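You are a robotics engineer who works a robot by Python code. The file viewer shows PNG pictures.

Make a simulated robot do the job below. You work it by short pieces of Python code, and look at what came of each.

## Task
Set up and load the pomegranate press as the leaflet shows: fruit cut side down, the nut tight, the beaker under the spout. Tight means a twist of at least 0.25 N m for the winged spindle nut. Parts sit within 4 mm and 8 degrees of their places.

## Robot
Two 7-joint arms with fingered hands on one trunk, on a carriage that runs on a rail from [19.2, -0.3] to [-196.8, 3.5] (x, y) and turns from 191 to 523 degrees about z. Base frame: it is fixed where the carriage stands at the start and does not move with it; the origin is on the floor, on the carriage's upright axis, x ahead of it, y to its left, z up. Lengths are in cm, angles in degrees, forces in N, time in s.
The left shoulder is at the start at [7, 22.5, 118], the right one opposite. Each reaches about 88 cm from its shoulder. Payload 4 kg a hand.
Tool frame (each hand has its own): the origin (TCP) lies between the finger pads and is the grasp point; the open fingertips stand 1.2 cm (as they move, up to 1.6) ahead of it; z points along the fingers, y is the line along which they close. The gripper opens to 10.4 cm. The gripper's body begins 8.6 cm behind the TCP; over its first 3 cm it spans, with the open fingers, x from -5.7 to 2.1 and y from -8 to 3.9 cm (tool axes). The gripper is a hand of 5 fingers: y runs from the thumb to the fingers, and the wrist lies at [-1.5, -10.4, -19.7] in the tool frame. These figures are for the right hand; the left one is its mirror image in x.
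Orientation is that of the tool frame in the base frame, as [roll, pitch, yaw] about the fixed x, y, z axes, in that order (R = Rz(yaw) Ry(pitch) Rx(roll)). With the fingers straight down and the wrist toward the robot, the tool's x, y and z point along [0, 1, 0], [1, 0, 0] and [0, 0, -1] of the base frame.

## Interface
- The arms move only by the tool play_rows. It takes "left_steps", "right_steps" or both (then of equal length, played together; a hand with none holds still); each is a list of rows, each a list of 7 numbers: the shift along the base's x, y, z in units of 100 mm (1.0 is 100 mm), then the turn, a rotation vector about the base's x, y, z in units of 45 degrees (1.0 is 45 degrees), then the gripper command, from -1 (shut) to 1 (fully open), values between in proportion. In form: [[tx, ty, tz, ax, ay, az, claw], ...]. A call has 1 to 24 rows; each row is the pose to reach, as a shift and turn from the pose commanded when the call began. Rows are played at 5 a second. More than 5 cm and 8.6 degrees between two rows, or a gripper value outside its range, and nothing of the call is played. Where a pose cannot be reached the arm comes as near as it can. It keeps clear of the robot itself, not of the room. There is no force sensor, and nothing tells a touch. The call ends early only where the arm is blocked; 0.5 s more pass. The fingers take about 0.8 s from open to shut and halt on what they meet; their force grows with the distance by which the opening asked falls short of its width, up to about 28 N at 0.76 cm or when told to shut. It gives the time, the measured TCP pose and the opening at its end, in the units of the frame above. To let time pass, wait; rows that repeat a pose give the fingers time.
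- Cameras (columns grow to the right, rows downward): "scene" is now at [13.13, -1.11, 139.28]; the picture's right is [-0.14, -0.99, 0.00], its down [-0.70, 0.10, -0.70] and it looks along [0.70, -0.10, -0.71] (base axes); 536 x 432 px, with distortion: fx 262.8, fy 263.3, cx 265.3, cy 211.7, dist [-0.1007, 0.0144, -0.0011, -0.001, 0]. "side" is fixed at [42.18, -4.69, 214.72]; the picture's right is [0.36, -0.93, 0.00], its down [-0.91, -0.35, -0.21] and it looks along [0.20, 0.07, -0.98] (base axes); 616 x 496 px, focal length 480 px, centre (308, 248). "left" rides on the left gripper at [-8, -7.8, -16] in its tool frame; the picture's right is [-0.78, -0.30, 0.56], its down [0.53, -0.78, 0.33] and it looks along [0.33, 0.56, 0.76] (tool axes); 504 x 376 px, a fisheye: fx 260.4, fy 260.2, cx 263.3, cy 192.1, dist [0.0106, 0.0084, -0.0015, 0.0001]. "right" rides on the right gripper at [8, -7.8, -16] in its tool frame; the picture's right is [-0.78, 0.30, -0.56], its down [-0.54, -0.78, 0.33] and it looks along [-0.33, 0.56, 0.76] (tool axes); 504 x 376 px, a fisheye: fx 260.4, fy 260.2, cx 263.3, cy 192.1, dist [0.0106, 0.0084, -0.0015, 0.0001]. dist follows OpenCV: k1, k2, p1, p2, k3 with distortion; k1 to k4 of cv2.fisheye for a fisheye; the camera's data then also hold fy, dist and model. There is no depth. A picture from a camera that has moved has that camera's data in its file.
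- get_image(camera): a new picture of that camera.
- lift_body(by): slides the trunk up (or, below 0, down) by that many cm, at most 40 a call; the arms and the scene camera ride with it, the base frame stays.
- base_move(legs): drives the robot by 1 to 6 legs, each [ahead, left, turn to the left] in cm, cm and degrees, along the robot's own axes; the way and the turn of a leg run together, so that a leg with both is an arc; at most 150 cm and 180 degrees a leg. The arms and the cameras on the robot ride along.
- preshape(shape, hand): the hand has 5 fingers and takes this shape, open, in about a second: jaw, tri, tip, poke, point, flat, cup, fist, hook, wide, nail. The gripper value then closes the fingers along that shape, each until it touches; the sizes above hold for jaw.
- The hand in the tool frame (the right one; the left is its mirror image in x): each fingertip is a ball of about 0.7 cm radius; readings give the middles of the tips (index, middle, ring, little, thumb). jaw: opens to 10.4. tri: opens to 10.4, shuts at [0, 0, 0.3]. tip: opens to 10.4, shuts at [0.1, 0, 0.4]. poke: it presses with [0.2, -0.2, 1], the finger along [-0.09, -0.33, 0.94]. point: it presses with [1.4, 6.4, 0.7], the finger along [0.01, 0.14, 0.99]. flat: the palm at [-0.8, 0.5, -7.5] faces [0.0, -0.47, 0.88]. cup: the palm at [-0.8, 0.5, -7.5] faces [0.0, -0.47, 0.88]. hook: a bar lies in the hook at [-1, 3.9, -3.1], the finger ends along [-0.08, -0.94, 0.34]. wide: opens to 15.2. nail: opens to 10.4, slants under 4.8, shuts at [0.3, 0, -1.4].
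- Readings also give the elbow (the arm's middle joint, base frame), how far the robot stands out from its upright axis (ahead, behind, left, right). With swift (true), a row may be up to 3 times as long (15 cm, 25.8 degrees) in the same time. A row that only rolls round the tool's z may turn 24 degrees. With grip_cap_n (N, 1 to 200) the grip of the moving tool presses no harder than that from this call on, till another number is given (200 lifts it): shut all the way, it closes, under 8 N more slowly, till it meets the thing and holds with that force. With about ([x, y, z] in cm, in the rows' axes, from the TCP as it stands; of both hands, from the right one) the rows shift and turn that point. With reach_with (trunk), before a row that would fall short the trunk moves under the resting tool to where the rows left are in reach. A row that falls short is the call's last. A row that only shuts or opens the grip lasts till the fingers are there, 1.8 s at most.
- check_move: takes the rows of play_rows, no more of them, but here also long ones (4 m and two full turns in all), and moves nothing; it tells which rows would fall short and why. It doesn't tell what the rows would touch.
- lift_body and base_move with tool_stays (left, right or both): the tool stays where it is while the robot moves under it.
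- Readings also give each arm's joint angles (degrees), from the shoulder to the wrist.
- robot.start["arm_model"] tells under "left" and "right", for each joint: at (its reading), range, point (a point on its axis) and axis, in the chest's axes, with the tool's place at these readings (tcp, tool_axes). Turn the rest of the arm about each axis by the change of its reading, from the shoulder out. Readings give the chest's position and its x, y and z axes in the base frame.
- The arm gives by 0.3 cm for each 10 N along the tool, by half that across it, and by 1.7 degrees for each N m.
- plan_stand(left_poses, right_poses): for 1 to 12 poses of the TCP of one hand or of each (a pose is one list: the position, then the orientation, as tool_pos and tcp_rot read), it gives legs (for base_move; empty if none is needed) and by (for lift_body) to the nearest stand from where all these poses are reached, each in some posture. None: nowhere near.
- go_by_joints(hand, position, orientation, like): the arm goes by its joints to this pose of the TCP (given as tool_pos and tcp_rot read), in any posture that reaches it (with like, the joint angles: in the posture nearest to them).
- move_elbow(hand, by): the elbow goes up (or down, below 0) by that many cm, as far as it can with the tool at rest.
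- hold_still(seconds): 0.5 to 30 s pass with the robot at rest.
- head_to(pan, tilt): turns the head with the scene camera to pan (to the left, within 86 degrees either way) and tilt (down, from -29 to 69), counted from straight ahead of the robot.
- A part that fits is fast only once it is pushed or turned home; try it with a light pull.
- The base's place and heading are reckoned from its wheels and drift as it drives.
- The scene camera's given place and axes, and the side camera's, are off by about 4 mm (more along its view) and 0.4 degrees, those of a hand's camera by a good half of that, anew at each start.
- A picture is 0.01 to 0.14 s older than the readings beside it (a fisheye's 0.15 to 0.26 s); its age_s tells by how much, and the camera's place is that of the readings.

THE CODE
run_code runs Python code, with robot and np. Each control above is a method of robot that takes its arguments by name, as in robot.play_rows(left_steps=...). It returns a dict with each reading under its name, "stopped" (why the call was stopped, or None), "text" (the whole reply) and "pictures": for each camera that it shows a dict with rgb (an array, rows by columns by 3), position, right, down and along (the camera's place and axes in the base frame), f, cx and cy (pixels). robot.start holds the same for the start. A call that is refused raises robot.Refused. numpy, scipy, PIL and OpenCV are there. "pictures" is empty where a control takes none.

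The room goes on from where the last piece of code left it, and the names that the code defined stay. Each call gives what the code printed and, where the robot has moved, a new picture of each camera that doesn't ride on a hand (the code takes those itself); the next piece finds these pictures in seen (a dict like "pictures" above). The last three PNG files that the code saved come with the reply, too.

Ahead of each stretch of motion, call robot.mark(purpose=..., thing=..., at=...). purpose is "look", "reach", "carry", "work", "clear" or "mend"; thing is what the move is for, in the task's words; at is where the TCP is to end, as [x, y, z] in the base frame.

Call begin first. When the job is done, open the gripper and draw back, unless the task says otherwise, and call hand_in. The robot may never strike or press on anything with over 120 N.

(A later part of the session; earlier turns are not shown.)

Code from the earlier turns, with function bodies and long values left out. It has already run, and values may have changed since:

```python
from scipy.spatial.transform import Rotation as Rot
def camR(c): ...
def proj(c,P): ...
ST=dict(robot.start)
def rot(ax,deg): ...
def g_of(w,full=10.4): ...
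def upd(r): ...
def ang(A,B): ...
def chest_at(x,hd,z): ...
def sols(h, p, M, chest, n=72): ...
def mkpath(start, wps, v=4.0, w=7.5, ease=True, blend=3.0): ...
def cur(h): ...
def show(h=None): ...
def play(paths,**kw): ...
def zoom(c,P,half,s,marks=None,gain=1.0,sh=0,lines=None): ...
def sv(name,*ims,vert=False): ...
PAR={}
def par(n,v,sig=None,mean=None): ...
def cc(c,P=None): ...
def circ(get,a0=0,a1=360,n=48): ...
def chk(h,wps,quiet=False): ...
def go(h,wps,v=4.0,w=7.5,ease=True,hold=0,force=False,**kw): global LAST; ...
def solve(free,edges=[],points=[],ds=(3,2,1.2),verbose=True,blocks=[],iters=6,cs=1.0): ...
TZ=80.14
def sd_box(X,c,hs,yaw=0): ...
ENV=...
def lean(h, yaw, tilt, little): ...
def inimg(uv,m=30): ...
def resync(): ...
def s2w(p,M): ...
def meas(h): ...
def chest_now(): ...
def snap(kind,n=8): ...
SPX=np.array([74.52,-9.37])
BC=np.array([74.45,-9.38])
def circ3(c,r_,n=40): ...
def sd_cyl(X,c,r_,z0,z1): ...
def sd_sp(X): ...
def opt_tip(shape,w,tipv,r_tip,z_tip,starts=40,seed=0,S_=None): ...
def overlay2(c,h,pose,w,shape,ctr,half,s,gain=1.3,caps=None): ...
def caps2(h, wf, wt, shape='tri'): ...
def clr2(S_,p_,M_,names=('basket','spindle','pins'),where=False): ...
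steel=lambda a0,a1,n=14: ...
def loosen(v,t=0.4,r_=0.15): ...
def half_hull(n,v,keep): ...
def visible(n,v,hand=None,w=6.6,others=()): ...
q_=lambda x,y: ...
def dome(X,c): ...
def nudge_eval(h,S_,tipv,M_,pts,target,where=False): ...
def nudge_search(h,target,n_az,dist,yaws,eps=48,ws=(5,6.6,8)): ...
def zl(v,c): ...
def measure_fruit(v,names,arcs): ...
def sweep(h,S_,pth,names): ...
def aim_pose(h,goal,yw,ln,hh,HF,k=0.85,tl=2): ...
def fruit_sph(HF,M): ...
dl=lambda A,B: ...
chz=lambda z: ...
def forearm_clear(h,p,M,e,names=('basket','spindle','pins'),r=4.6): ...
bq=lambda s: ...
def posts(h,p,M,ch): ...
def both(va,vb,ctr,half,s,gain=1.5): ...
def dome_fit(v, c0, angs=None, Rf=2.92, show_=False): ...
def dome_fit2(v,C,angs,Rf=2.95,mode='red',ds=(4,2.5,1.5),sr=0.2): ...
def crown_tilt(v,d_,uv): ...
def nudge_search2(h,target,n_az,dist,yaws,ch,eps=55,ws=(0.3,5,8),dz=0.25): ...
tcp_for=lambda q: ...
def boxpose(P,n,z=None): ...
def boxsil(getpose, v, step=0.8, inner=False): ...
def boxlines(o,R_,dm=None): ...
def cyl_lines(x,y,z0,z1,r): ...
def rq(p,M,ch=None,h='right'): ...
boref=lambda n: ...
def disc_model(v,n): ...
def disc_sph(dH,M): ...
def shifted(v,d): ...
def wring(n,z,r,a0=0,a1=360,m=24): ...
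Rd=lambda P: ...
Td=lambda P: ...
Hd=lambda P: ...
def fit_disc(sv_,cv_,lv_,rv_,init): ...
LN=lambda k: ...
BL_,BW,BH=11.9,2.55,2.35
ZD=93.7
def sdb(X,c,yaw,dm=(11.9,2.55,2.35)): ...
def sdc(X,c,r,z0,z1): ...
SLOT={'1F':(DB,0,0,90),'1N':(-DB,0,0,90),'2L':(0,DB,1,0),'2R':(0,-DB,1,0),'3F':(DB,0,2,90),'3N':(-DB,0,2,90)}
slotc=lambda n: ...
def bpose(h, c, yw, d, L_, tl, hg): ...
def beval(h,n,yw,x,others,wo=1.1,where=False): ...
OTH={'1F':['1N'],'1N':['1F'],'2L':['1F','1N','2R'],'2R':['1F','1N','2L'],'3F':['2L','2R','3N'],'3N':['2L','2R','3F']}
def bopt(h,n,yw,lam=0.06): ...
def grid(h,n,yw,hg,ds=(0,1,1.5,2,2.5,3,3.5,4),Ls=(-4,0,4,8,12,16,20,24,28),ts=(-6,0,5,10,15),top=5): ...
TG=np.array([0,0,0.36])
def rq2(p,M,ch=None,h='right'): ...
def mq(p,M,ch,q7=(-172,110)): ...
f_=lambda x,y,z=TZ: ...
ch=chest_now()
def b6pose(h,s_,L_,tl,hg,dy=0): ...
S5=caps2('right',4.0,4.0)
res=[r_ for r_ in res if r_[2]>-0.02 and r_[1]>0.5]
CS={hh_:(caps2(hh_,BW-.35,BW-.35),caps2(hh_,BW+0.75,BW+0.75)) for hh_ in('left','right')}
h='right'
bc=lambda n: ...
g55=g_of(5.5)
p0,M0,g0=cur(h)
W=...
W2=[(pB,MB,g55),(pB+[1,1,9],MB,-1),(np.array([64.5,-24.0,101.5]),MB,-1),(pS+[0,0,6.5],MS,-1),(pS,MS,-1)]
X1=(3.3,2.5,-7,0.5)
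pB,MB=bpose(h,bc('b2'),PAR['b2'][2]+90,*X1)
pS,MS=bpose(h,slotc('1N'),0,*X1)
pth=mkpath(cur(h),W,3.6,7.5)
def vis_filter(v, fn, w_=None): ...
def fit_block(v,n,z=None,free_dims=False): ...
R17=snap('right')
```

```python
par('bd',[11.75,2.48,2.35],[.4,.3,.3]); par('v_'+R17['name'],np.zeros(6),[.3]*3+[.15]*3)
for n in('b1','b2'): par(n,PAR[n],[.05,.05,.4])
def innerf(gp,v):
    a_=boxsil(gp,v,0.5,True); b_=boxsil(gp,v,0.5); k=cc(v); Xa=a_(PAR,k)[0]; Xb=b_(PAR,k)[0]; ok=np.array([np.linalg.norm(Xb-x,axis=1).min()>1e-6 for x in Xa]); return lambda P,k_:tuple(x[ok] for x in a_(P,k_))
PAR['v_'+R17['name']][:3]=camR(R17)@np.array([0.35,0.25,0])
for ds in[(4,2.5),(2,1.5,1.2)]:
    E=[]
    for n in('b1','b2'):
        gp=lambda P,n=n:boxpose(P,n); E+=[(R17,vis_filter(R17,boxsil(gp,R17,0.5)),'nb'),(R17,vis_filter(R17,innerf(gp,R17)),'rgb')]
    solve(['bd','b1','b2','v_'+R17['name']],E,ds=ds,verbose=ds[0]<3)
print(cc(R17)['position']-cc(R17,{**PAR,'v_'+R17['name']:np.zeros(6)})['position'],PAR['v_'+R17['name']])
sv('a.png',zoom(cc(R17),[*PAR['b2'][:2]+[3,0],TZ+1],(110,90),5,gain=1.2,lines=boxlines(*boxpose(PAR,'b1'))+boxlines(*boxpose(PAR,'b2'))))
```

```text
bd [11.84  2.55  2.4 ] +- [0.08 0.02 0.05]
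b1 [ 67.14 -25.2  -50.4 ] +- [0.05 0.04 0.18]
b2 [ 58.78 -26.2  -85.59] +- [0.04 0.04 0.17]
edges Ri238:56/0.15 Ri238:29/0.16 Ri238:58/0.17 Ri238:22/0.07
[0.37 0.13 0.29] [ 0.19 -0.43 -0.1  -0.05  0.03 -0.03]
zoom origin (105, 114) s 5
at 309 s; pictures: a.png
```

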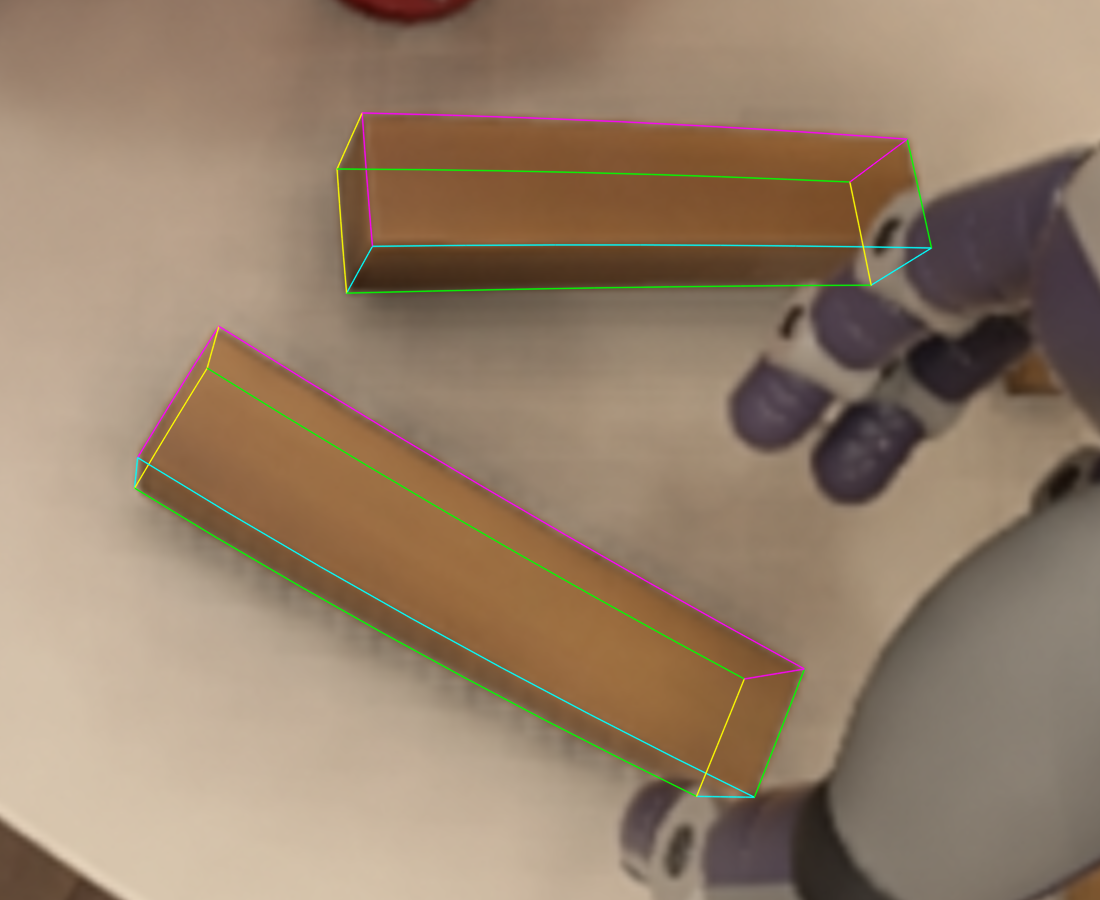

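```python
par('bd',[11.84,2.55,2.4],[.03,.02,.03]); BH=2.4
def true_tcp(v):
    k1=cc(v); k0=cc(v,{**PAR,'v_'+v['name']:np.zeros(6)}); R1_,R0_=camR(k1),camR(k0); p_,M_=s2w(*v['tcp']); D_=R1_.T@R0_
    return k1['position']+D_@(p_-k0['position']),D_@M_
def cmd_for(h,v,p_goal,M_goal,rotc=True):
    # command that brings the true tool to the goal, given the true pose seen in view v at the present command
    pt,Mt=true_tcp(v); pc,Mc,_=cur(h); return p_goal-(pt-pc),(M_goal@Mt.T@Mc if rotc else M_goal)
pB,MB=bpose(h,bc('b2'),PAR['b2'][2]+90,*X1); pc,Mc=cmd_for(h,R17,pB,MB); print(pc-pB,ang(Mc,MB))
go(h,[(pc+[0,0,1.2],Mc,g_of(4.6),2.0),(pc,Mc,g_of(3.8),1.2)],hold=0)
R18=snap('right')
play({h:[(pc,Mc,-1)]},grip_cap_n=12); print(np.array(ST['right_fingertips']).round(2)[[0,1,4]])
R19=snap('right')
def blk_in_hand(v,nm):
    p_,M_=s2w(*v['tcp']); 
    def gp(P): return p_+M_@P[nm][:3], M_@BR0[nm]@Rot.from_rotvec(np.radians(P[nm][3:])).as_matrix()
    return gp
BR0={}
def init_hand(nm,pG_,MG_,c_bottom,yaw):
    BR0[nm]=MG_.T@rot('z',yaw); par(nm,[*(MG_.T@(c_bottom-pG_)),0,0,0],[.3,.3,.3,3,3,3])
def fit_hand(v,nm,mode='nb',verbose=True):
    gp=blk_in_hand(v,nm)
    for ds in[(4,2.5),(2,1.5,1.2)]: solve([nm],[(v,vis_filter(v,boxsil(gp,v,0.5)),mode),(v,vis_filter(v,innerf(gp,v)),'rgb')],ds=ds,verbose=verbose and ds[0]<3)
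    return zoom(cc(v),gp(PAR)[0]+[0,0,1],(125,110),4,gain=1.2,lines=boxlines(*gp(PAR)))
init_hand('h2',pB,MB,np.array([*PAR['b2'][:2],TZ]),PAR['b2'][2]); print(PAR['h2'])
sv('a.png',fit_hand(R19,'h2'))
```

```text
[-0.53  0.04 -0.31] 0.2712467146967592
right pos [ 58.75 -29.55  81.76] rpy [-172.7, -2.5, 93.9] w 3.68 | err [ 0.2  -0.08 -0.13] 0.2 deg q [76.5, 80.9, -123.0, 126.3, -159.4, 43.4, -97.1] elb [37.74, -54.48, 121.47]
right pos [ 58.74 -29.54  81.78] rpy [-172.7, -2.5, 93.9] w 1.87 | err [ 0.19 -0.07 -0.11] 0.2 deg q [76.6, 80.9, -123.0, 126.4, -159.4, 43.4, -97.1] elb [37.74, -54.48, 121.47]
[[ 0.89  1.7   0.48]
 [-0.81  1.7   0.49]
 [ 0.03 -1.84  0.31]]
[3.22 0.21 2.19 0.   0.   0.  ]
h2 [ 3.19 -0.16  1.76 -0.53 -1.31 -0.92] +- [0.03 0.04 0.08 0.37 1.07 0.36]
edges Ri242:42/0.14 Ri242:16/0.13
zoom origin (91, 110) s 4
at 312 s; pictures: scene, side, a.png
```

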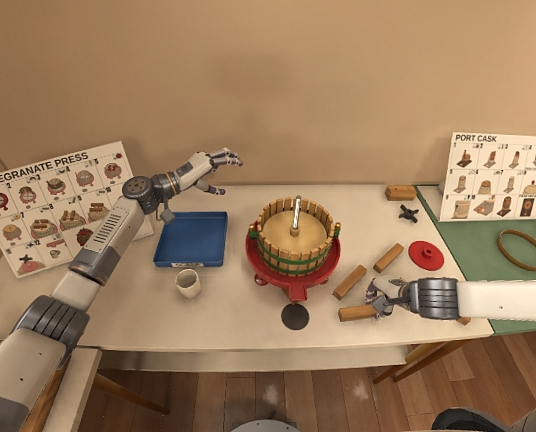

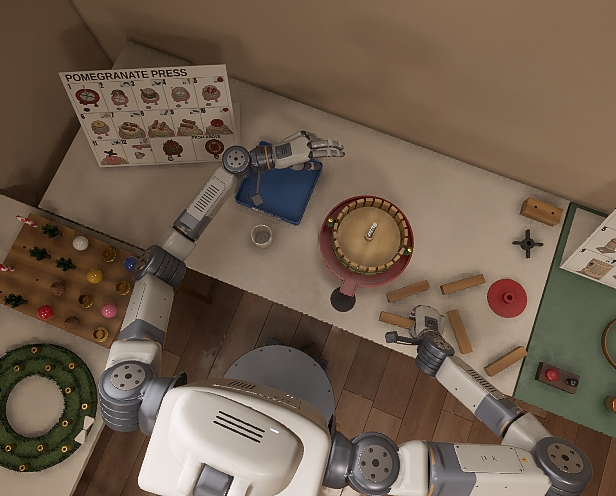

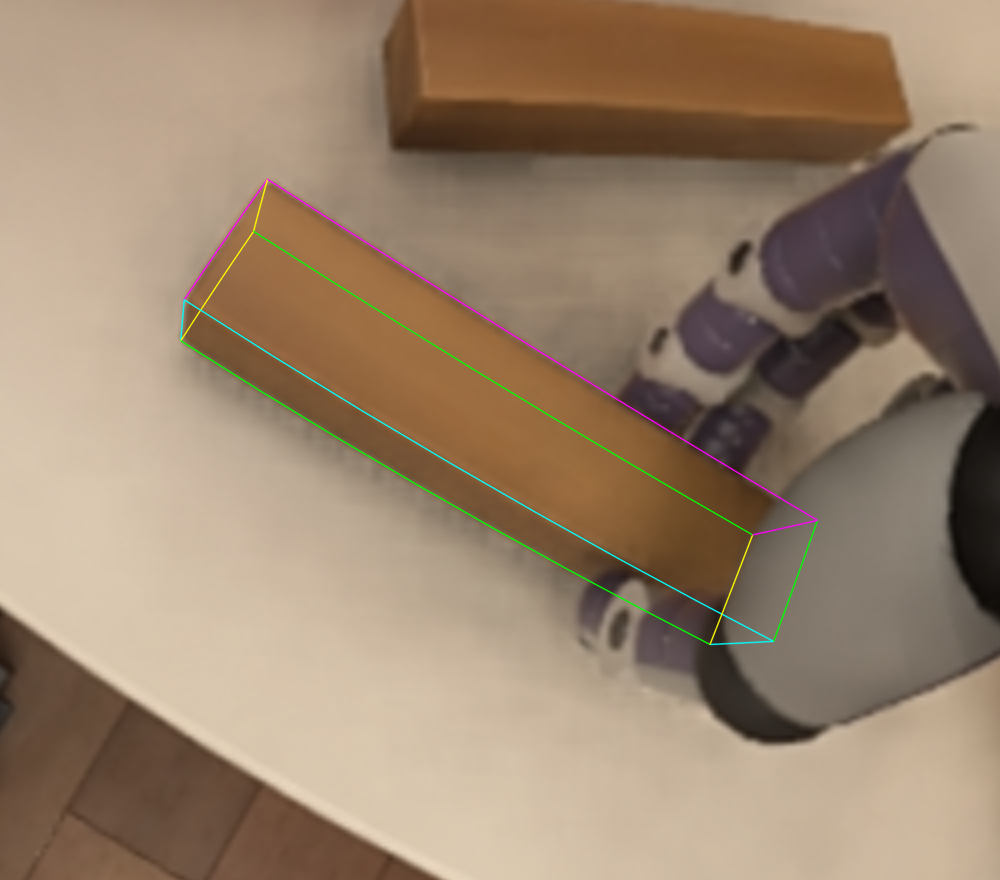

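```python
par('h2',[3.12,0.0,2.05,0,0,-0.9],[.2,.08,.25,2,2,2])
def blk_sph(nm):
    g_=np.array([[i,j,k_] for i in np.linspace(-5.62,5.62,20) for j in(-0.98,0.98) for k_ in(0.3,2.1)]); Rb=BR0[nm]@Rot.from_rotvec(np.radians(PAR[nm][3:])).as_matrix()
    return np.c_[g_@Rb.T+PAR[nm][:3],np.full(len(g_),0.3)]
def place_pose(nm,slot,yw,dz=0.0):
    Rb=BR0[nm]@Rot.from_rotvec(np.radians(PAR[nm][3:])).as_matrix()
    cands=[rot('z',SLOT[slot][3]+a_)@Rb.T for a_ in(0,180)]; M_=min(cands,key=lambda m_:ang(m_,lean('right',yw,0,0)))
    return np.array([*slotc(slot)[:2],ZD+BH*SLOT[slot][2]+dz])-M_@PAR[nm][:3],M_
pS,MS=place_pose('h2','1N',0); off=np.array([0.0,-0.12,0]); print(pS,ang(MS,MB))
p0,M0,_=cur(h)
W=[(p0+[0,0,3],M0,-1,1.8),(np.array([61.0,-27.0,94.0]),M0,-1),(np.array([64.0,-23.0,101.8]),MS,-1),(pS+off+[-0.3,-0.8,6.6],MS,-1,3.0),(pS+off+[0,0,4.0],MS,-1,1.8),(pS+off+[0,0,1.0],MS,-1,1.5)]
pth=mkpath(cur(h),W,3.4,7.5); print(sweep(h,CS[h][0],pth,['basket','tray','spindle','pins','hub']),sweep(h,blk_sph('h2'),pth,['basket','tray','spindle','pins','hub','spout']))
robot.mark(purpose='carry',thing='block',at=pS.round(1).tolist())
go(h,W,3.4,7.5,hold=1)
R20=snap('right'); c17=snap('scene'); s15=snap('side'); L24=snap('left'); print(R20['tips'].round(2)[[0,1,4]])
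im=fit_hand(R20,'h2'); gp=blk_in_hand(R20,'h2'); o,R_=gp(PAR); print((o-[*SPX,ZD]).round(2),Rot.from_matrix(R_).as_euler('xyz',degrees=True).round(1))
k=cc(R20); sv('a.png',zoom(k,(215,230),(135,120),4,gain=1.3,lines=boxlines(o,R_)+[circ3([*BC,98.06],8.52),circ3([*SPX,106.33],0.6),circ3([*SPX,95.7],1.2),circ3([*SPX,ZD],8.14)]))
sv('b.png',zoom(cc(s15),o,36,8,gain=1.3,lines=boxlines(o,R_)),zoom(cc(c17),o,36,8,gain=1.1,lines=boxlines(o,R_)))
```

```text
[ 71.24 -12.57  95.6 ] 3.5066411365708388
{'basket': 1.16, 'tray': 6.72, 'spindle': 0.87, 'pins': 3.86, 'hub': 1.01} {'basket': 0.93, 'tray': 3.61, 'spindle': 1.69, 'pins': 4.54, 'hub': 1.09, 'spout': 7.13}
right pos [ 71.09 -12.82  96.51] rpy [-173.0, -2.4, 90.3] w 1.76 | err [-0.15 -0.12 -0.09] 0.3 deg q [91.7, 50.8, -104.9, 119.3, -126.1, 69.5, -96.2] elb [52.99, -44.72, 124.41]
[[ 1.03  1.65  0.48]
 [-0.91  1.71  0.48]
 [ 0.03 -1.93  0.25]]
h2 [ 3.17 -0.03  1.69 -1.35 -1.66  0.04] +- [0.03 0.04 0.1  0.4  1.11 0.4 ]
edges Ri243:27/0.21 Ri243:17/0.15
zoom origin (91, 109) s 4
[-3.69 -0.21  1.27] [ -1.3  -1.7 -89.3]
zoom origin (80, 110) s 4
zoom origin (329, 213) s 8
zoom origin (261, 206) s 8
at 316 s; pictures: scene, side, a.png, b.png
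```

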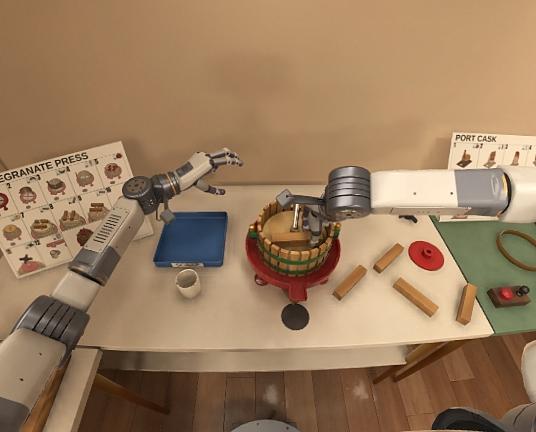

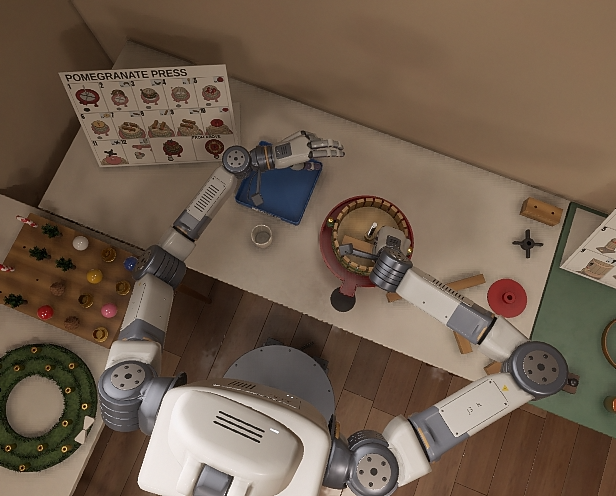

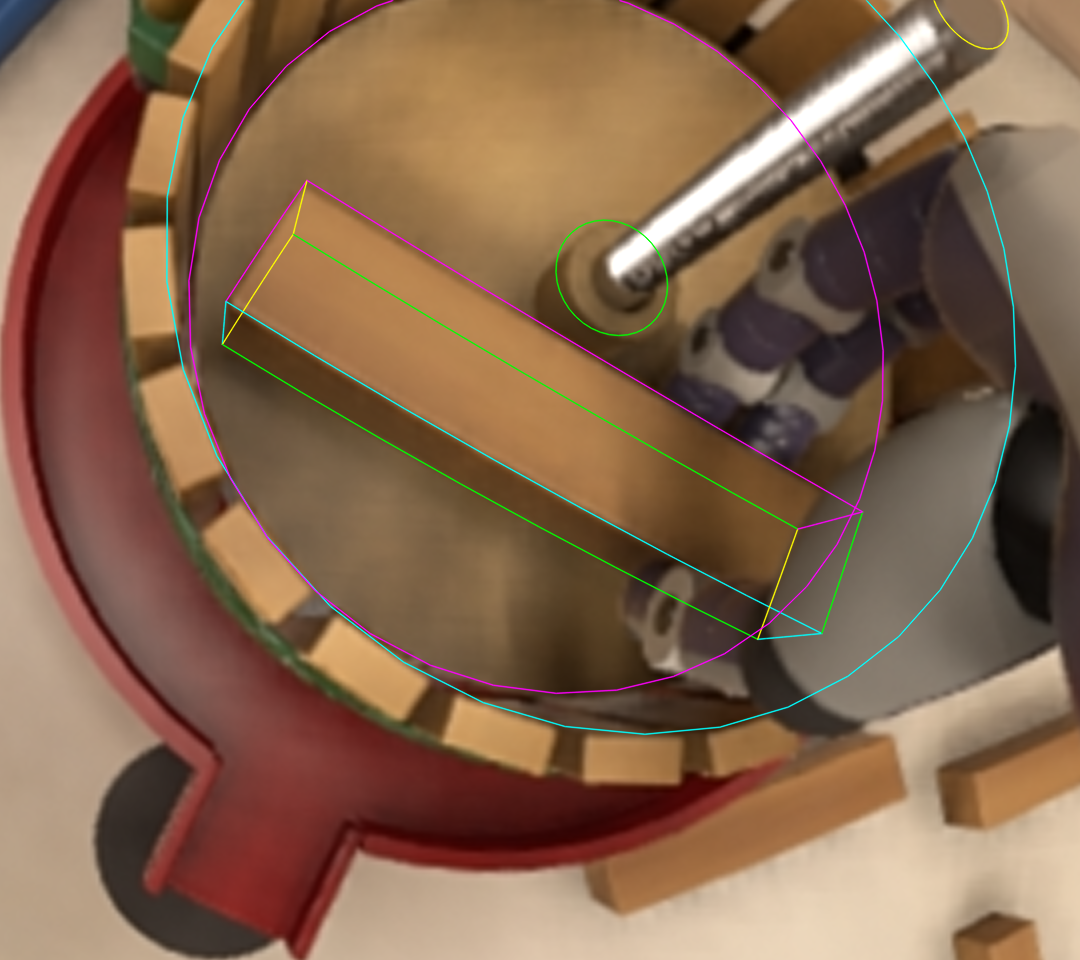

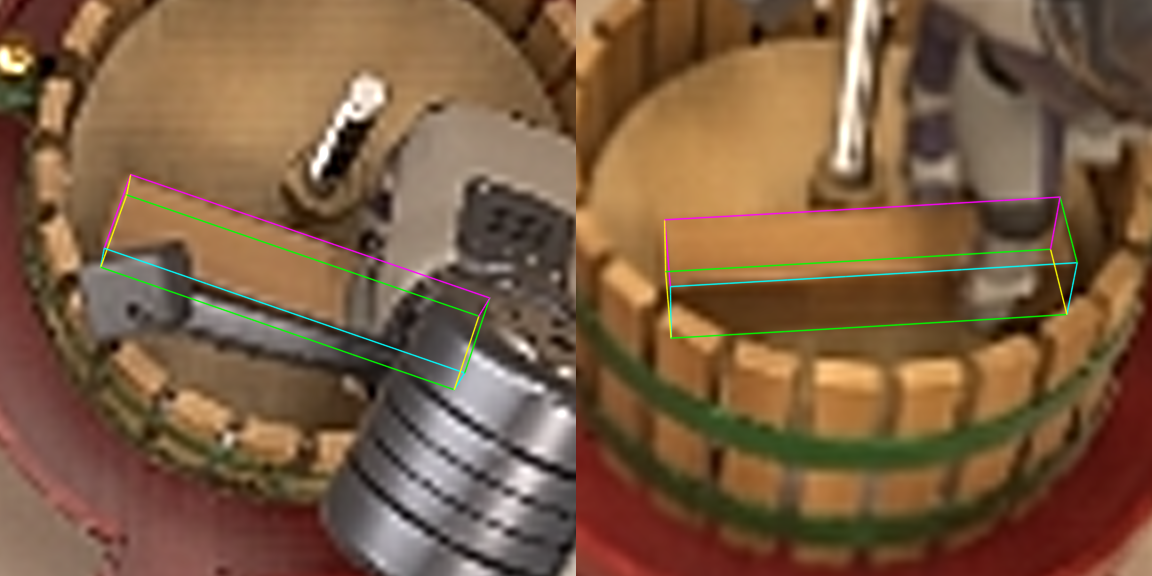

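```python
def occl(k,X,hands,envs=('spindle','basket'),boxes=(),marg=0.012):
    ok=[]
    for x in X:
        d=x-k['position']; D=np.linalg.norm(d); d/=D; good=True
        for C_,r_ in hands:
            V_=C_-k['position']; t=np.clip(V_@d,0,D); good&=((np.linalg.norm(V_-t[:,None]*d,axis=1)-r_-0.15)/np.maximum(t,2)).min()>(marg if D<45 else 0.002)
        ts=D-np.arange(0.5,min(D-2,22),0.3); Y=k['position']+ts[:,None]*d
        for e in envs: good&=ENV[e](Y).min()>0.12
        for c_,yw in boxes: good&=sdb(Y,c_,yw).min()>0.05
        ok.append(bool(good))
    return np.array(ok,bool)
def hand_spheres(h,own=False):
    p_,M_=meas(h); t_=np.array(ST[h+'_fingertips']); S_=caps2(h,2*(t_[0,1]-0.7),2*(-t_[4,1]-0.78),ST[h+'_shape'] if ST[h+'_shape'] in('tri','tip','jaw') else 'tri')
    if own: S_=S_[np.abs(S_[:,0])<5.5]; S_=S_[~((S_[:,2]<-15)&(S_[:,3]<2))]
    C_=S_[:,:3]@M_.T+p_; r_=S_[:,3]
    if not own:
        Wc=p_+M_@np.array([-1.5 if h=='right' else 1.5,-10.4,-19.7]); A_=np.linspace(Wc,np.array(ST[h+'_elbow']),12); C_=np.r_[C_,A_]; r_=np.r_[r_,np.full(12,4.3)]
    return C_,r_
def flt(v,fn,envs=('spindle','basket'),boxes=()):
    k=cc(v); X=fn(PAR,k)[0]
    if len(X)==0: return fn
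    hs=[hand_spheres(h_,v['kind']==h_) for h_ in('left','right')]; ok=occl(k,X,hs,envs,boxes)
    if v['kind'] in('left','right'): ok&=np.array([inimg(u_,6) for u_ in proj(k,X)])
    return lambda P,k_:tuple(a_[ok] for a_ in fn(P,k_))
def spindle_sides(z0=99,z1=106,m=8,r=0.6):
    def fn(P,k):
        w_=k['position'][:2]-SPX; D=np.linalg.norm(w_); w_/=D; e_=np.array([-w_[1],w_[0]]); X=[];N=[]
        for s_ in(-1,1):
            n_=w_*r/D+s_*e_*np.sqrt(1-(r/D)**2)
            for z in np.linspace(z0,z1,m): X.append([*(SPX+r*n_),z]); N.append([*n_,0])
        X,N=np.array(X),np.array(N); return X,X+.1*N,X+[0,0,.1]
    return fn
def wbox(nm): return lambda P:(P[nm][:3],Rot.from_euler('xyz',P[nm][3:],degrees=True).as_matrix())
def fit_world(nm,init,vs,boxes=(),hv=None,sig=(.4,.4,.4,2,2,3),extra=[],verbose=True):
    par(nm,init,list(sig)); gp=wbox(nm); free=[nm]
    for v in vs:
        if v['kind'] in('left','right'): par('v_'+v['name'],PAR['v_'+v['name']],[.2]*3+[.2]*3,np.zeros(6))
        if v['kind']!='side': free.append('v_'+v['name'])
    for ds in[(3,2),(1.5,1.2)]:
        E=list(extra)
        for v in vs:
            E+=[(v,flt(v,boxsil(gp,v,0.5),boxes=boxes),'rgb'),(v,flt(v,innerf(gp,v),boxes=boxes),'rgb')]
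            if v['kind'] in('left','right'):
                E+=[(v,flt(v,spindle_sides(),envs=()),'rgb'),(v,flt(v,circ(lambda P:(*SPX,90.24,12.6),n=60),envs=('basket','spout','lugs')),'red')]
        E=[e_ for e_ in E if len(e_[1](PAR,cc(e_[0]))[0])>0]
        solve(free,E,ds=ds,verbose=verbose and ds[0]<2)
    print('rel',(PAR[nm][:3]-[*SPX,ZD]).round(2),PAR[nm][3:].round(1))
fit_world('w2',[*o,-1.3,-1.7,-89.3],[R20,s15,c17]); print(true_tcp(R20)[0]-meas(h)[0])
o,R_=wbox('w2')(PAR); k=cc(R20); sv('a.png',zoom(k,(215,230),(135,120),4,gain=1.3,lines=boxlines(o,R_)+[circ3([*SPX,90.24],12.6),circ3([*SPX,106.33],0.6),circ3([*SPX,95.7],1.2),circ3([*SPX,ZD],8.14)]))
```

```text
w2 [ 70.9   -9.47  94.71  -1.81  -1.55 -88.81] +- [0.03 0.03 0.09 0.4  0.79 0.37]
edges Ri243:45/0.18 Ri243:17/0.17 Ri243:12/0.19 Ri243:23/0.19 Si245:18/0.28 Sc244:38/0.21 Sc244:21/0.14
rel [-3.62 -0.1   1.01] [ -1.8  -1.6 -88.8]
[-0.06  0.12  0.27]
zoom origin (80, 110) s 4
at 316 s; pictures: a.png
```

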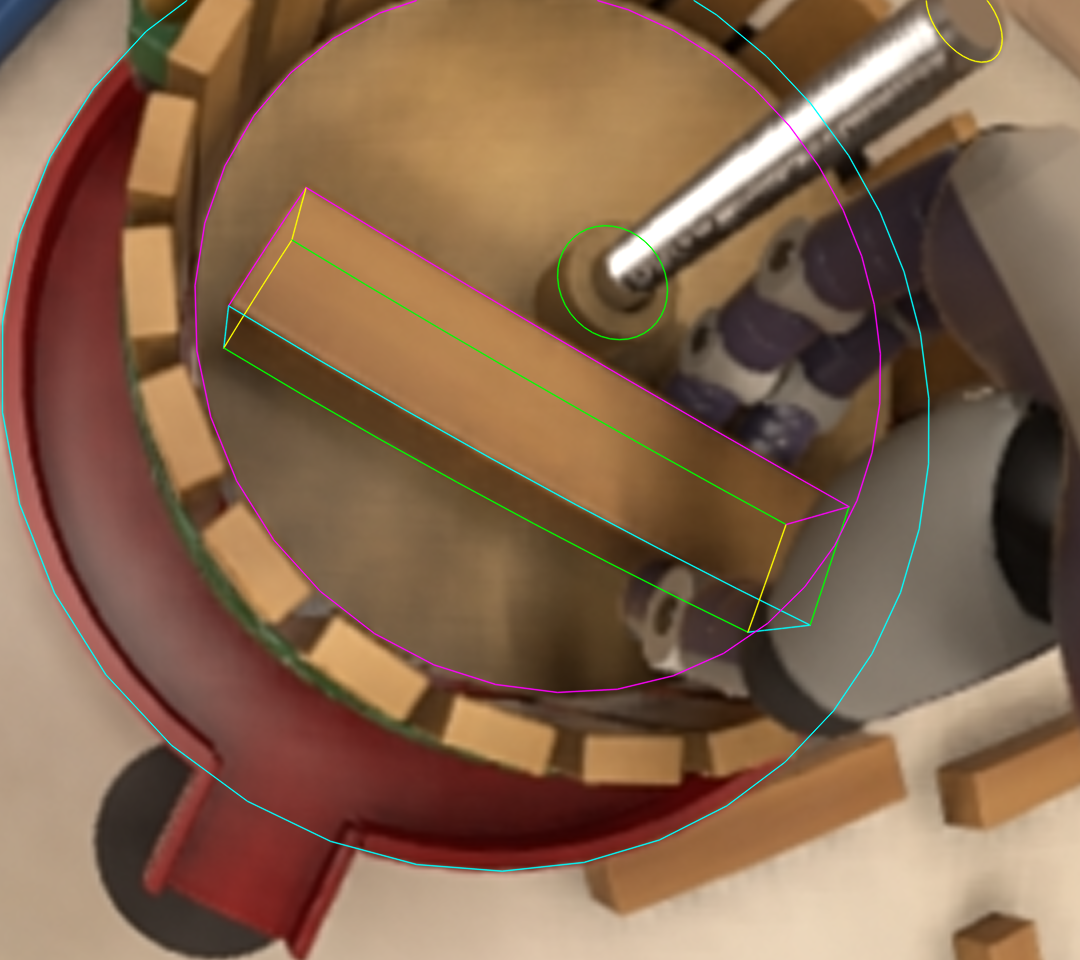

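```python
def settle_cmd(h,nm,slot,dz=-0.03,dxy=(0,0)):
    o,R_=wbox(nm)(PAR); Rg=min([rot('z',SLOT[slot][3]+a_) for a_ in(0,180)],key=lambda m_:ang(m_,R_)); D_=Rg@R_.T
    og=np.array([*(slotc(slot)[:2]+dxy),ZD+BH*SLOT[slot][2]+dz]); pc,Mc,_=cur(h); pm,_=meas(h)
    return pc+(og+D_@(pm-o)-pm),D_@Mc
pc,Mc=settle_cmd(h,'w2','1N',dxy=(0,-0.03)); print(pc-cur(h)[0])
go(h,[(pc+[0,0,0.35],Mc,-1,0.6),(pc,Mc,-1,0.3)],hold=1)
R21=snap('right'); g31=g_of(3.1)
play({h:[(pc,Mc,g31),(pc,Mc,g31)]})
R22=snap('right'); c18=snap('scene'); s16=snap('side'); print(R22['tips'].round(2)[[0,1,4]])
fit_world('w2',[*slotc('1N')[:2],ZD,0,0,-90],[R22,s16,c18],sig=(.4,.4,.3,1,1,3))
o,R_=wbox('w2')(PAR); k=cc(R22); sv('a.png',zoom(k,(215,230),(135,120),4,gain=1.3,lines=boxlines(o,R_)+[circ3([*SPX,106.33],0.6),circ3([*SPX,95.8],1.2),circ3([*SPX,ZD],8.14)]))
```

```text
[-0.06  0.02 -1.13]
right pos [ 71.15 -12.78  95.61] rpy [-174.9, -4.2, 89.4] w 1.76 | err [-0.03 -0.1   0.15] 0.2 deg q [89.6, 51.5, -105.2, 120.2, -130.7, 68.0, -92.6] elb [52.65, -44.94, 123.63]
right pos [ 71.24 -12.62  95.44] rpy [-174.9, -4.0, 89.4] w 3.06 | err [ 0.06  0.06 -0.02] 0.1 deg q [89.5, 51.5, -105.2, 120.1, -130.8, 67.9, -92.5] elb [52.55, -45.08, 123.49]
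[[ 0.92  2.36  0.38]
 [-0.83  2.18  0.33]
 [ 0.04 -2.3   0.3 ]]
w2 [ 71.08  -9.21  93.86  -0.34   0.32 -90.12] +- [0.03 0.03 0.09 0.36 0.67 0.34]
edges Ri248:47/0.20 Ri248:18/0.18 Ri248:14/0.18 Ri248:23/0.19 Si250:21/0.33 Sc249:32/0.22 Sc249:20/0.13
rel [-3.44  0.16  0.16] [ -0.3   0.3 -90.1]
zoom origin (80, 110) s 4
at 318 s; pictures: scene, side, a.png
```

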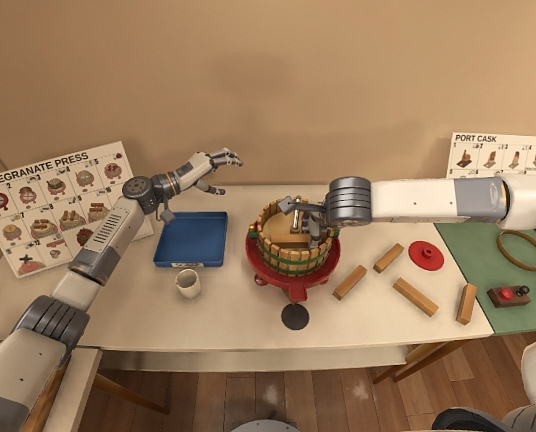

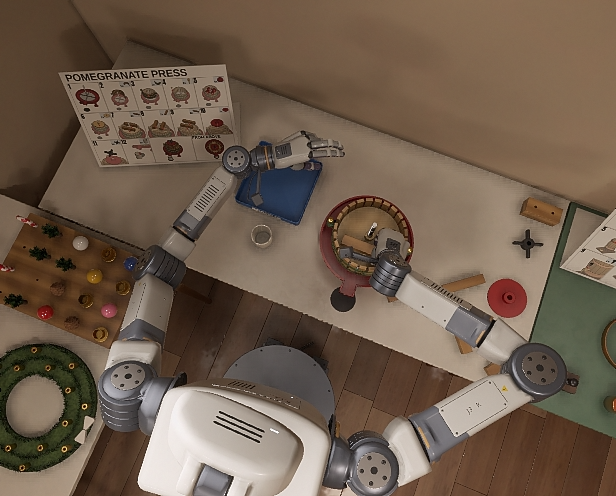

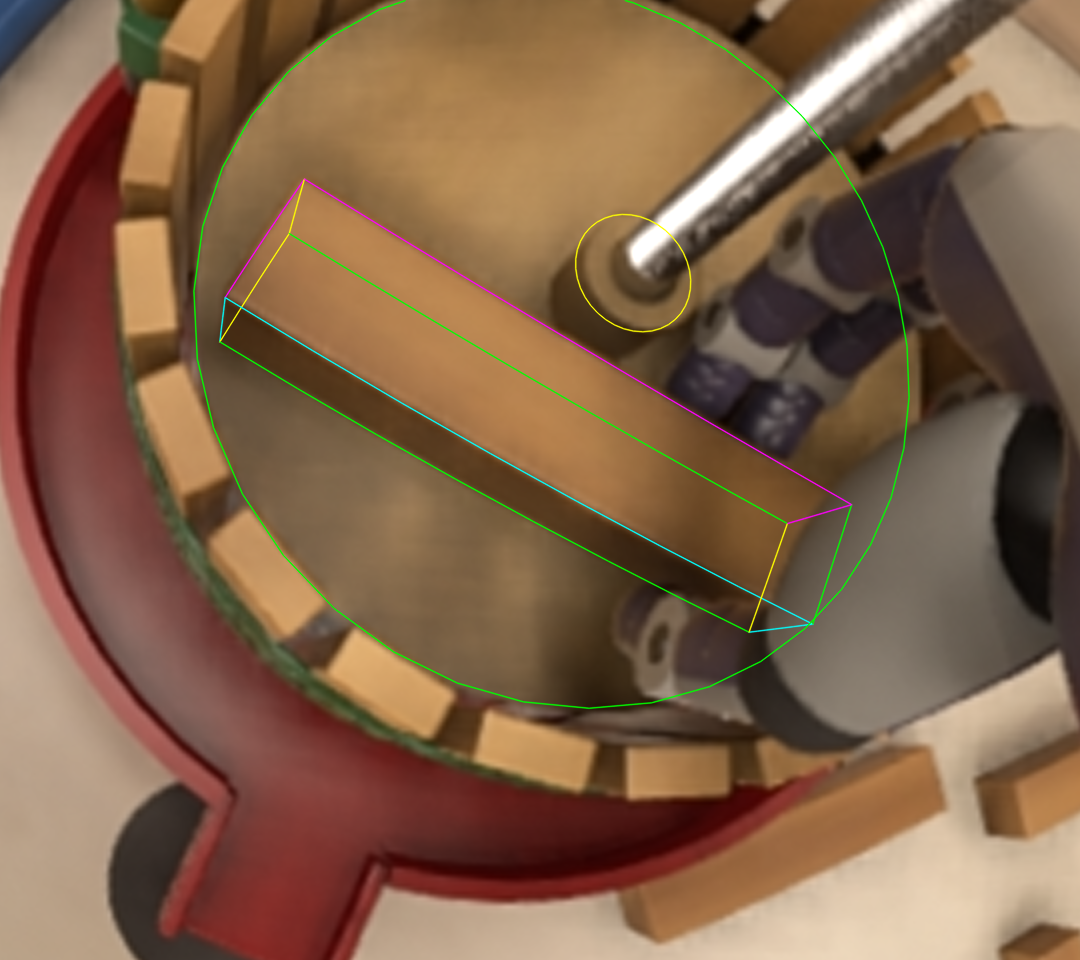

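```python
ZD=93.83
def mb(p,M,ch,full=False):
    s=[x for x in sols('right',p,M,ch,36) if -140<x[1][4]<25 and x[1][2]<-30 and x[1][0]<140 and -40<x[1][6]<172 and x[2][2]>104 and x[2][1]<ch[0][1]-12 and x[1][5]>-60]
    return bq(s) if full else (int(max(x[0] for x in s)) if s else -1)
XS={}
for n,yw in[('1F',-180),('2L',-270),('2R',-270),('3F',-180),('3N',-180)]:
    XS[n]=bopt('right',n,yw); p,M=bpose('right',slotc(n),yw,*XS[n]); print(n,XS[n].round(2),beval('right',n,yw,XS[n],OTH[n],where=True),[(mb(p,M,chest_at(18.5,5.7,z)),mb(np.array([*p[:2],max(102.5,p[2]+3)]),M,chest_at(18.5,5.7,z))) for z in(124,131,136)],mb(p,M,chest_at(18.5,5.7,131),True))
for n,yw,sl in[('b3',-143.4,'1F'),('b5',-129.7,'1F'),('b4',-232.8,'2R'),('b1',-320.3,'2L'),('b5',-309.7,'2L'),('b3',-323.4,'2L')]:
    p,M=bpose('right',bc(n),yw,*XS[sl]); print(n,yw,[[mb(p+[0,0,dz],M,chest_at(18.5,5.7,z)) for dz in(0,10,20)] for z in(124,131,136)],mb(p,M,chest_at(18.5,5.7,131),True),clr2(CS['right'][1],p,M,('basket','tray','pins')))
```

```text
1F [ 3.22  0.52 -9.66  0.45] (0.5518535417470969, 'spindle', [0.6, 2.3, -8.0], 0) [(23, 19), (25, 23), (27, 24)] (25, [87, 11, -115, 50, -58, 90, 39], [62, -23, 128])
2L [ 1.87 11.89  7.25  0.45] (0.8251086401445116, 'basket', [-1.0, 3.1, -0.5], 0) [(49, 46), (53, 51), (55, 54)] (53, [75, 36, -91, 70, -52, 61, 116], [57, -37, 123])
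2R [ 3.03  4.02 -0.    0.45] (0.9280063524098318, '1F', [-1.0, 2.3, 0.4], 0) [(50, 48), (53, 52), (54, 53)] (53, [78, 44, -93, 76, -60, 59, 116], [55, -41, 125])
3F [3.38 0.5  1.39 0.45] (1.0239325588391925, 'spindle', [0.9, 3.2, -5.2], 0) [(7, 5), (10, 9), (9, 10)] (10, [90, 1, -133, 30, -34, 105, 28], [61, -17, 130])
3N [3.34 0.07 1.54 0.45] (1.0196737529017668, '2L', [0.0, -2.4, 0.2], 0) [(19, 17), (22, 22), (22, 21)] (22, [97, 14, -125, 64, -40, 91, 43], [62, -25, 134])
b3 -143.4 [[27, 19, 12], [33, 25, 16], [37, 29, 20]] (33, [70, 45, -109, 67, -94, 82, -5], [53, -42, 122]) {'basket': 8.58, 'tray': 9.58, 'pins': 7.33}
b5 -129.7 [[27, 26, 24], [43, -1, 31], [48, 38, 28]] (43, [49, 80, -93, 91, -114, 72, -21], [37, -54, 126]) {'basket': 27.41, 'tray': 26.61, 'pins': 26.54}
b4 -232.8 [[34, 28, 14], [37, 32, 24], [38, 35, 29]] (37, [62, 58, -102, 61, -55, 77, 48], [47, -48, 121]) {'basket': 16.94, 'tray': 13.73, 'pins': 15.6}
b1 -320.3 [[31, 15, 3], [54, 24, 12], [56, 36, 17]] (54, [47, 68, -91, 90, -42, 14, 117], [41, -51, 121]) {'basket': 5.35, 'tray': 2.68, 'pins': 5.97}
b5 -309.7 [[45, 44, 40], [31, 46, 44], [-1, 45, -1]] (31, [44, 68, -107, 33, 4, 73, 62], [40, -52, 120]) {'basket': 36.28, 'tray': 33.14, 'pins': 35.17}
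b3 -323.4 [[61, 47, 31], [55, 57, 43], [42, 62, 49]] (55, [47, 63, -85, 57, -24, 39, 97], [43, -50, 119]) {'basket': 18.99, 'tray': 15.93, 'pins': 18.22}
at 318 s; pictures: none, as the robot has not moved
```

```python
robot.mark(purpose='clear',thing='block',at=(meas(h)[0]+[0,0,7]).round(1).tolist())
r_=upd(robot.lift_body(by=7)); print(r_['stopped'],ST['chest position']); resync(); show('right')
X2=(3.3,2.0,-8,0.5); print(beval('right','1F',-180,X2,OTH['1F'],where=True))
pB,MB=bpose(h,bc('b3'),PAR['b3'][2]-90,*X2)
W=[(np.array([74.5,-22.0,103.0]),lean(h,-32,-6,3),g_of(4)),(np.array([75.5,-31.5,100.0]),lean(h,-90,-7,2),g55),(pB+[0.5,0.3,10.0],lean(h,-135,-8,2),g55),(pB+[0,0,3.6],MB,g55,2.8)]
pth=mkpath(cur(h),W,3.6,8.0); ch=chest_now(); print(len(pth),sweep(h,caps2(h,4,4),pth,['basket','tray','spindle','pins']),[mq(x[0],x[1],ch) for x in pth])
pS,MS=bpose(h,slotc('1F'),-180,*X2)
print(chk(h,W+[(pB,MB,g55),(pB+[0,0,12],MB,-1),(np.array([79.,-24,102.5]),lean(h,-165,-8,2),-1),(np.array([83.,-12,102.5]),MS,-1),(pS+[0.5,0,6.8],MS,-1),(pS,MS,-1)]))
```

```text
None [18.48, -0.32, 131.11]
left cmd offset [-0.08  0.02  0.09]
right cmd offset [ 0.    0.03 -0.03]
right pos [ 71.17 -12.74 102.43] rpy [-174.9, -4.0, 89.4] w 3.06 | err [-0.   -0.03  0.03] 0.0 deg q [90.5, 51.3, -106.2, 120.2, -130.4, 67.6, -92.2] elb [52.75, -44.86, 130.96]
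(0.4108656451264544, 'basket', [0.0, -3.1, -2.1], 0)
21 {'basket': 3.22, 'tray': 10.31, 'spindle': 2.51, 'pins': 4.22} [24, 25, 26, 28, 30, 31, 29, 27, 25, 23, 22, 22, 22, 22, 22, 22, 22, 23, 25, 27, 28]
every row is in reach
True
at 320 s; pictures: scene, side
```

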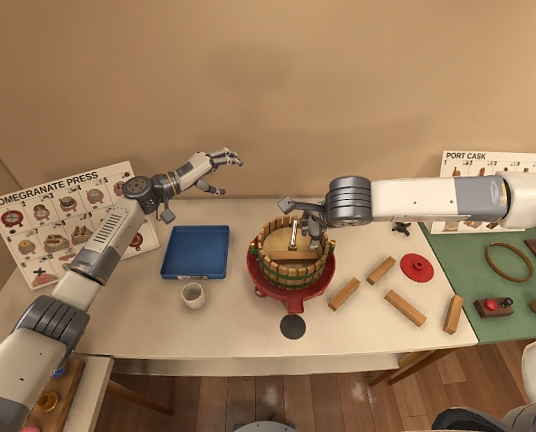

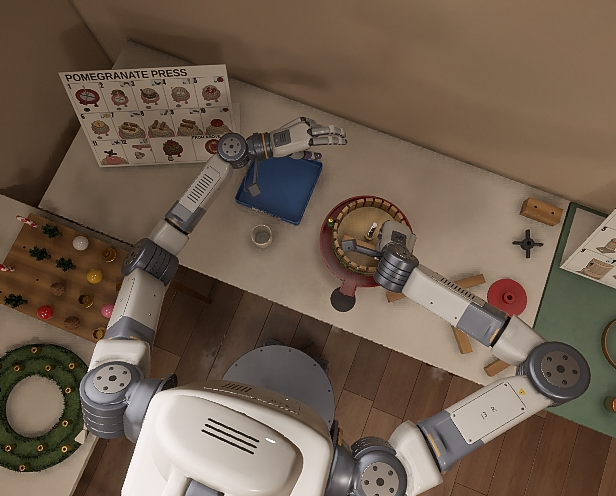

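```python
u6=np.array([np.cos(np.radians(27.5)),np.sin(np.radians(27.5)),0]); par('b6',[67.7,-7.25,27.5],[.3,.3,3]); res=[]
for shp in('tip','tri'):
  So6,Sc6=caps2('left',4.2,4.2,shp),caps2('left',2.2,2.2,shp); tg=np.array([-0.15 if shp=='tip' else 0,0,0.36])
  for s_ in(1.2,1.6):
    for L_ in(-60,-65,-70,-75,-80,-85):
      for tl in(-10,0,10):
        for hg in(1.1,1.4,1.7):
            M=lean('left',-62.5+tl,0,L_); p=np.array([*PAR['b6'][:2],TZ+hg])+(s_-5.92)*u6-M@tg
            c_=[clr2(S_,p,M,('spout','tray','legs')) for S_ in(So6,Sc6)]; X=So6[:,:3]@M.T+p; d_=ENV['table'](X)-So6[:,3]; body=So6[:,2]<-0.8
            if d_.min()>0.05: res.append((round(min(min(min(c.values()) for c in c_),d_[body].min()),2),shp,s_,L_,tl,hg,round(float(d_[body].min()),2)))
res.sort(key=lambda r_:-r_[0])
for r_ in res[:8]+[x for x in res if x[1]=='tri'][:3]:
    _,shp,s_,L_,tl,hg,_=r_; M=lean('left',-62.5+tl,0,L_); p=np.array([*PAR['b6'][:2],TZ+hg])+(s_-5.92)*u6
    print(r_,clr2(caps2('left',4.2,4.2,shp),p-M@np.array([0,0,.36]),M,('spout','tray'),True),[[bq([x for x in sols('left',p-dd*u6,M,chest_at(18.5,5.7,z),36) if x[1][5]<0]) for dd in(0,9)] for z in(131,)])
```

```text
(0.5, 'tip', 1.2, -80, 10, 1.4, 0.63) {'spout': (0.64, [4.2, 0.3, -4.4]), 'tray': (1.26, [4.2, 0.3, -4.4])} [[(11, [20, -11, -92, 57, -65, -76, 27], [35, 15, 100]), (6, [7, -16, -87, 54, -79, -78, 25], [28, 12, 99])]]
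(np.float64(0.43), 'tip', 1.2, -85, 10, 1.7, 0.43) {'spout': (0.83, [4.2, 0.3, -4.4]), 'tray': (1.59, [4.2, 0.3, -4.4])} [[(10, [19, -13, -92, 52, -70, -77, 27], [35, 14, 100]), (5, [6, -18, -87, 49, -85, -79, 26], [28, 11, 99])]]
(np.float64(0.43), 'tip', 1.6, -85, 10, 1.7, 0.43) {'spout': (0.73, [4.2, 0.3, -4.4]), 'tray': (1.29, [4.2, 0.3, -4.4])} [[(10, [19, -13, -92, 52, -70, -77, 27], [35, 15, 100]), (5, [7, -18, -87, 49, -84, -78, 26], [28, 11, 99])]]
(0.42, 'tip', 1.6, -80, 10, 1.4, 0.63) {'spout': (0.56, [4.2, 0.3, -4.4]), 'tray': (0.98, [4.2, 0.3, -4.4])} [[(12, [20, -11, -92, 57, -64, -76, 27], [35, 16, 100]), (7, [7, -16, -87, 54, -79, -77, 25], [29, 12, 99])]]
(0.41, 'tip', 1.2, -85, 0, 1.7, 0.43) {'spout': (0.56, [4.2, 0.3, -4.4]), 'tray': (1.87, [4.2, 0.3, -4.4])} [[(17, [20, -5, -93, 61, -73, -69, 26], [35, 19, 99]), (13, [7, -10, -88, 59, -86, -70, 23], [28, 15, 98])]]
(0.37, 'tip', 1.6, -85, 0, 1.7, 0.43) {'spout': (0.5, [4.2, 0.4, -4.9]), 'tray': (1.55, [4.2, 0.3, -4.4])} [[(17, [20, -5, -93, 61, -73, -69, 26], [35, 19, 99]), (13, [7, -10, -88, 60, -86, -70, 23], [28, 16, 98])]]
(0.36, 'tip', 1.2, -75, 10, 1.1, 0.48) {'spout': (0.5, [4.2, 0.3, -4.4]), 'tray': (0.95, [4.2, 0.3, -4.4])} [[(13, [21, -10, -93, 61, -59, -76, 26], [36, 16, 100]), (8, [8, -14, -88, 58, -73, -77, 24], [29, 13, 99])]]
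(np.float64(0.33), 'tip', 1.2, -80, 0, 1.1, 0.33) {'spout': (0.68, [4.2, 0.4, -4.9]), 'tray': (1.69, [4.2, 0.3, -4.4])} [[(18, [21, -4, -93, 64, -67, -68, 26], [35, 20, 99]), (14, [8, -9, -88, 63, -81, -69, 23], [28, 16, 98])]]
(np.float64(0.32), 'tri', 1.2, -80, 10, 1.7, 0.32) {'spout': (0.39, [4.2, 0.3, -4.4]), 'tray': (1.08, [4.2, 0.3, -4.4])} [[(12, [20, -11, -93, 57, -64, -77, 26], [35, 16, 100]), (7, [7, -16, -88, 55, -79, -78, 24], [28, 12, 99])]]
(0.22, 'tri', 1.6, -80, 10, 1.7, 0.32) {'spout': (0.29, [4.2, 0.3, -4.4]), 'tray': (0.77, [4.2, 0.3, -4.4])} [[(12, [21, -11, -92, 57, -64, -76, 26], [36, 16, 100]), (7, [8, -16, -88, 55, -78, -78, 24], [29, 12, 99])]]
(np.float64(0.19), 'tri', 1.2, -85, -10, 1.7, 0.19) {'spout': (0.42, [4.2, 0.4, -4.9]), 'tray': (2.08, [4.2, 0.3, -4.4])} [[(24, [21, 1, -93, 68, -76, -60, 27], [35, 23, 99]), (20, [8, -3, -88, 67, -88, -60, 23], [28, 20, 97])]]
at 320 s; pictures: none, as the robot has not moved
```

```python
LS=hand_spheres('left')
ENV['lhand']=lambda X:(np.linalg.norm(X[:,None]-LS[0][None],axis=2)-LS[1]).min(1)
X2=(3.3,1.5,-8.5,0.5); pB,MB=bpose(h,bc('b3'),PAR['b3'][2]-90,*X2); pS,MS=bpose(h,slotc('1F'),-180,*X2)
print([clr2(CS[h][0],pS+[0,0,dz],MS,('lhand',)) for dz in(0,3,7)],beval('right','1F',-180,X2,OTH['1F'],where=True))
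W[-1]=(pB+[0,0,3.6],MB,g55,2.8)
robot.mark(purpose='reach',thing='block',at=pB.round(1).tolist())
go(h,W,3.6,8.0,hold=1)
R23=snap('right'); c19=snap('scene'); s17=snap('side')
def fit_view(v,names):
    par('v_'+v['name'],np.zeros(6),[.3,.3,.3]+[.15]*3)
    for ds in[(6,4,2.5),(2,1.5,1.2)]:
        E=[]
        for n in names:
            gp=lambda P,n=n:boxpose(P,n); E+=[(v,flt(v,boxsil(gp,v,0.5),envs=('tray','basket')),'nb'),(v,flt(v,innerf(gp,v),envs=('tray','basket')),'rgb')]
        solve(['v_'+v['name']],[e_ for e_ in E if len(e_[1](PAR,cc(v))[0])],ds=ds,verbose=ds[0]<3)
    pt,Mt=true_tcp(v); print('true-read',(pt-meas(v['kind'])[0]).round(2),round(ang(Mt,meas(v['kind'])[1]),2))
    return zoom(cc(v),(240,200),(200,160),2.6,gain=1.2,lines=sum([boxlines(*boxpose(PAR,n)) for n in names],[]))
sv('a.png',fit_view(R23,['b3','b1','b4']))
fit_world('w1',[*slotc('1N')[:2],ZD,0,0,-90],[s17,c19],sig=(.4,.4,.15,1,1,3)); o,R_=wbox('w1')(PAR)
sv('b.png',zoom(cc(s17),o,36,8,gain=1.3,lines=boxlines(o,R_)),zoom(cc(c19),o,36,8,gain=1.1,lines=boxlines(o,R_)))
```

```text
[{'lhand': 4.12}, {'lhand': 5.68}, {'lhand': 7.7}] (0.4485205019046147, 'basket', [0.0, -3.1, -2.1], 0)
right pos [ 72.41 -36.55  85.87] rpy [-171.7, -1.4, -53.9] w 5.38 | err [ 0.02 -0.25  0.07] 0.3 deg q [68.3, 48.3, -97.9, 72.2, -100.3, 91.4, -2.6] elb [52.41, -43.6, 121.93]
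edges Ri251:47/0.29 Ri251:20/0.93 Ri251:37/0.25 Ri251:24/0.54 Ri251:28/0.17 Ri251:13/0.21
true-read [0.1  0.28 0.47] 0.89
zoom origin (40, 40) s 2.6
w1 [ 71.09  -9.25  93.84   0.4    0.36 -90.46] +- [0.04 0.05 0.13 0.65 0.75 0.41]
edges Si253:61/0.21 Si253:23/0.21 Sc252:52/0.29 Sc252:27/0.17
rel [-3.43  0.12  0.01] [  0.4   0.4 -90.5]
zoom origin (327, 213) s 8
zoom origin (257, 223) s 8
at 324 s; pictures: scene, side, a.png, b.png
```

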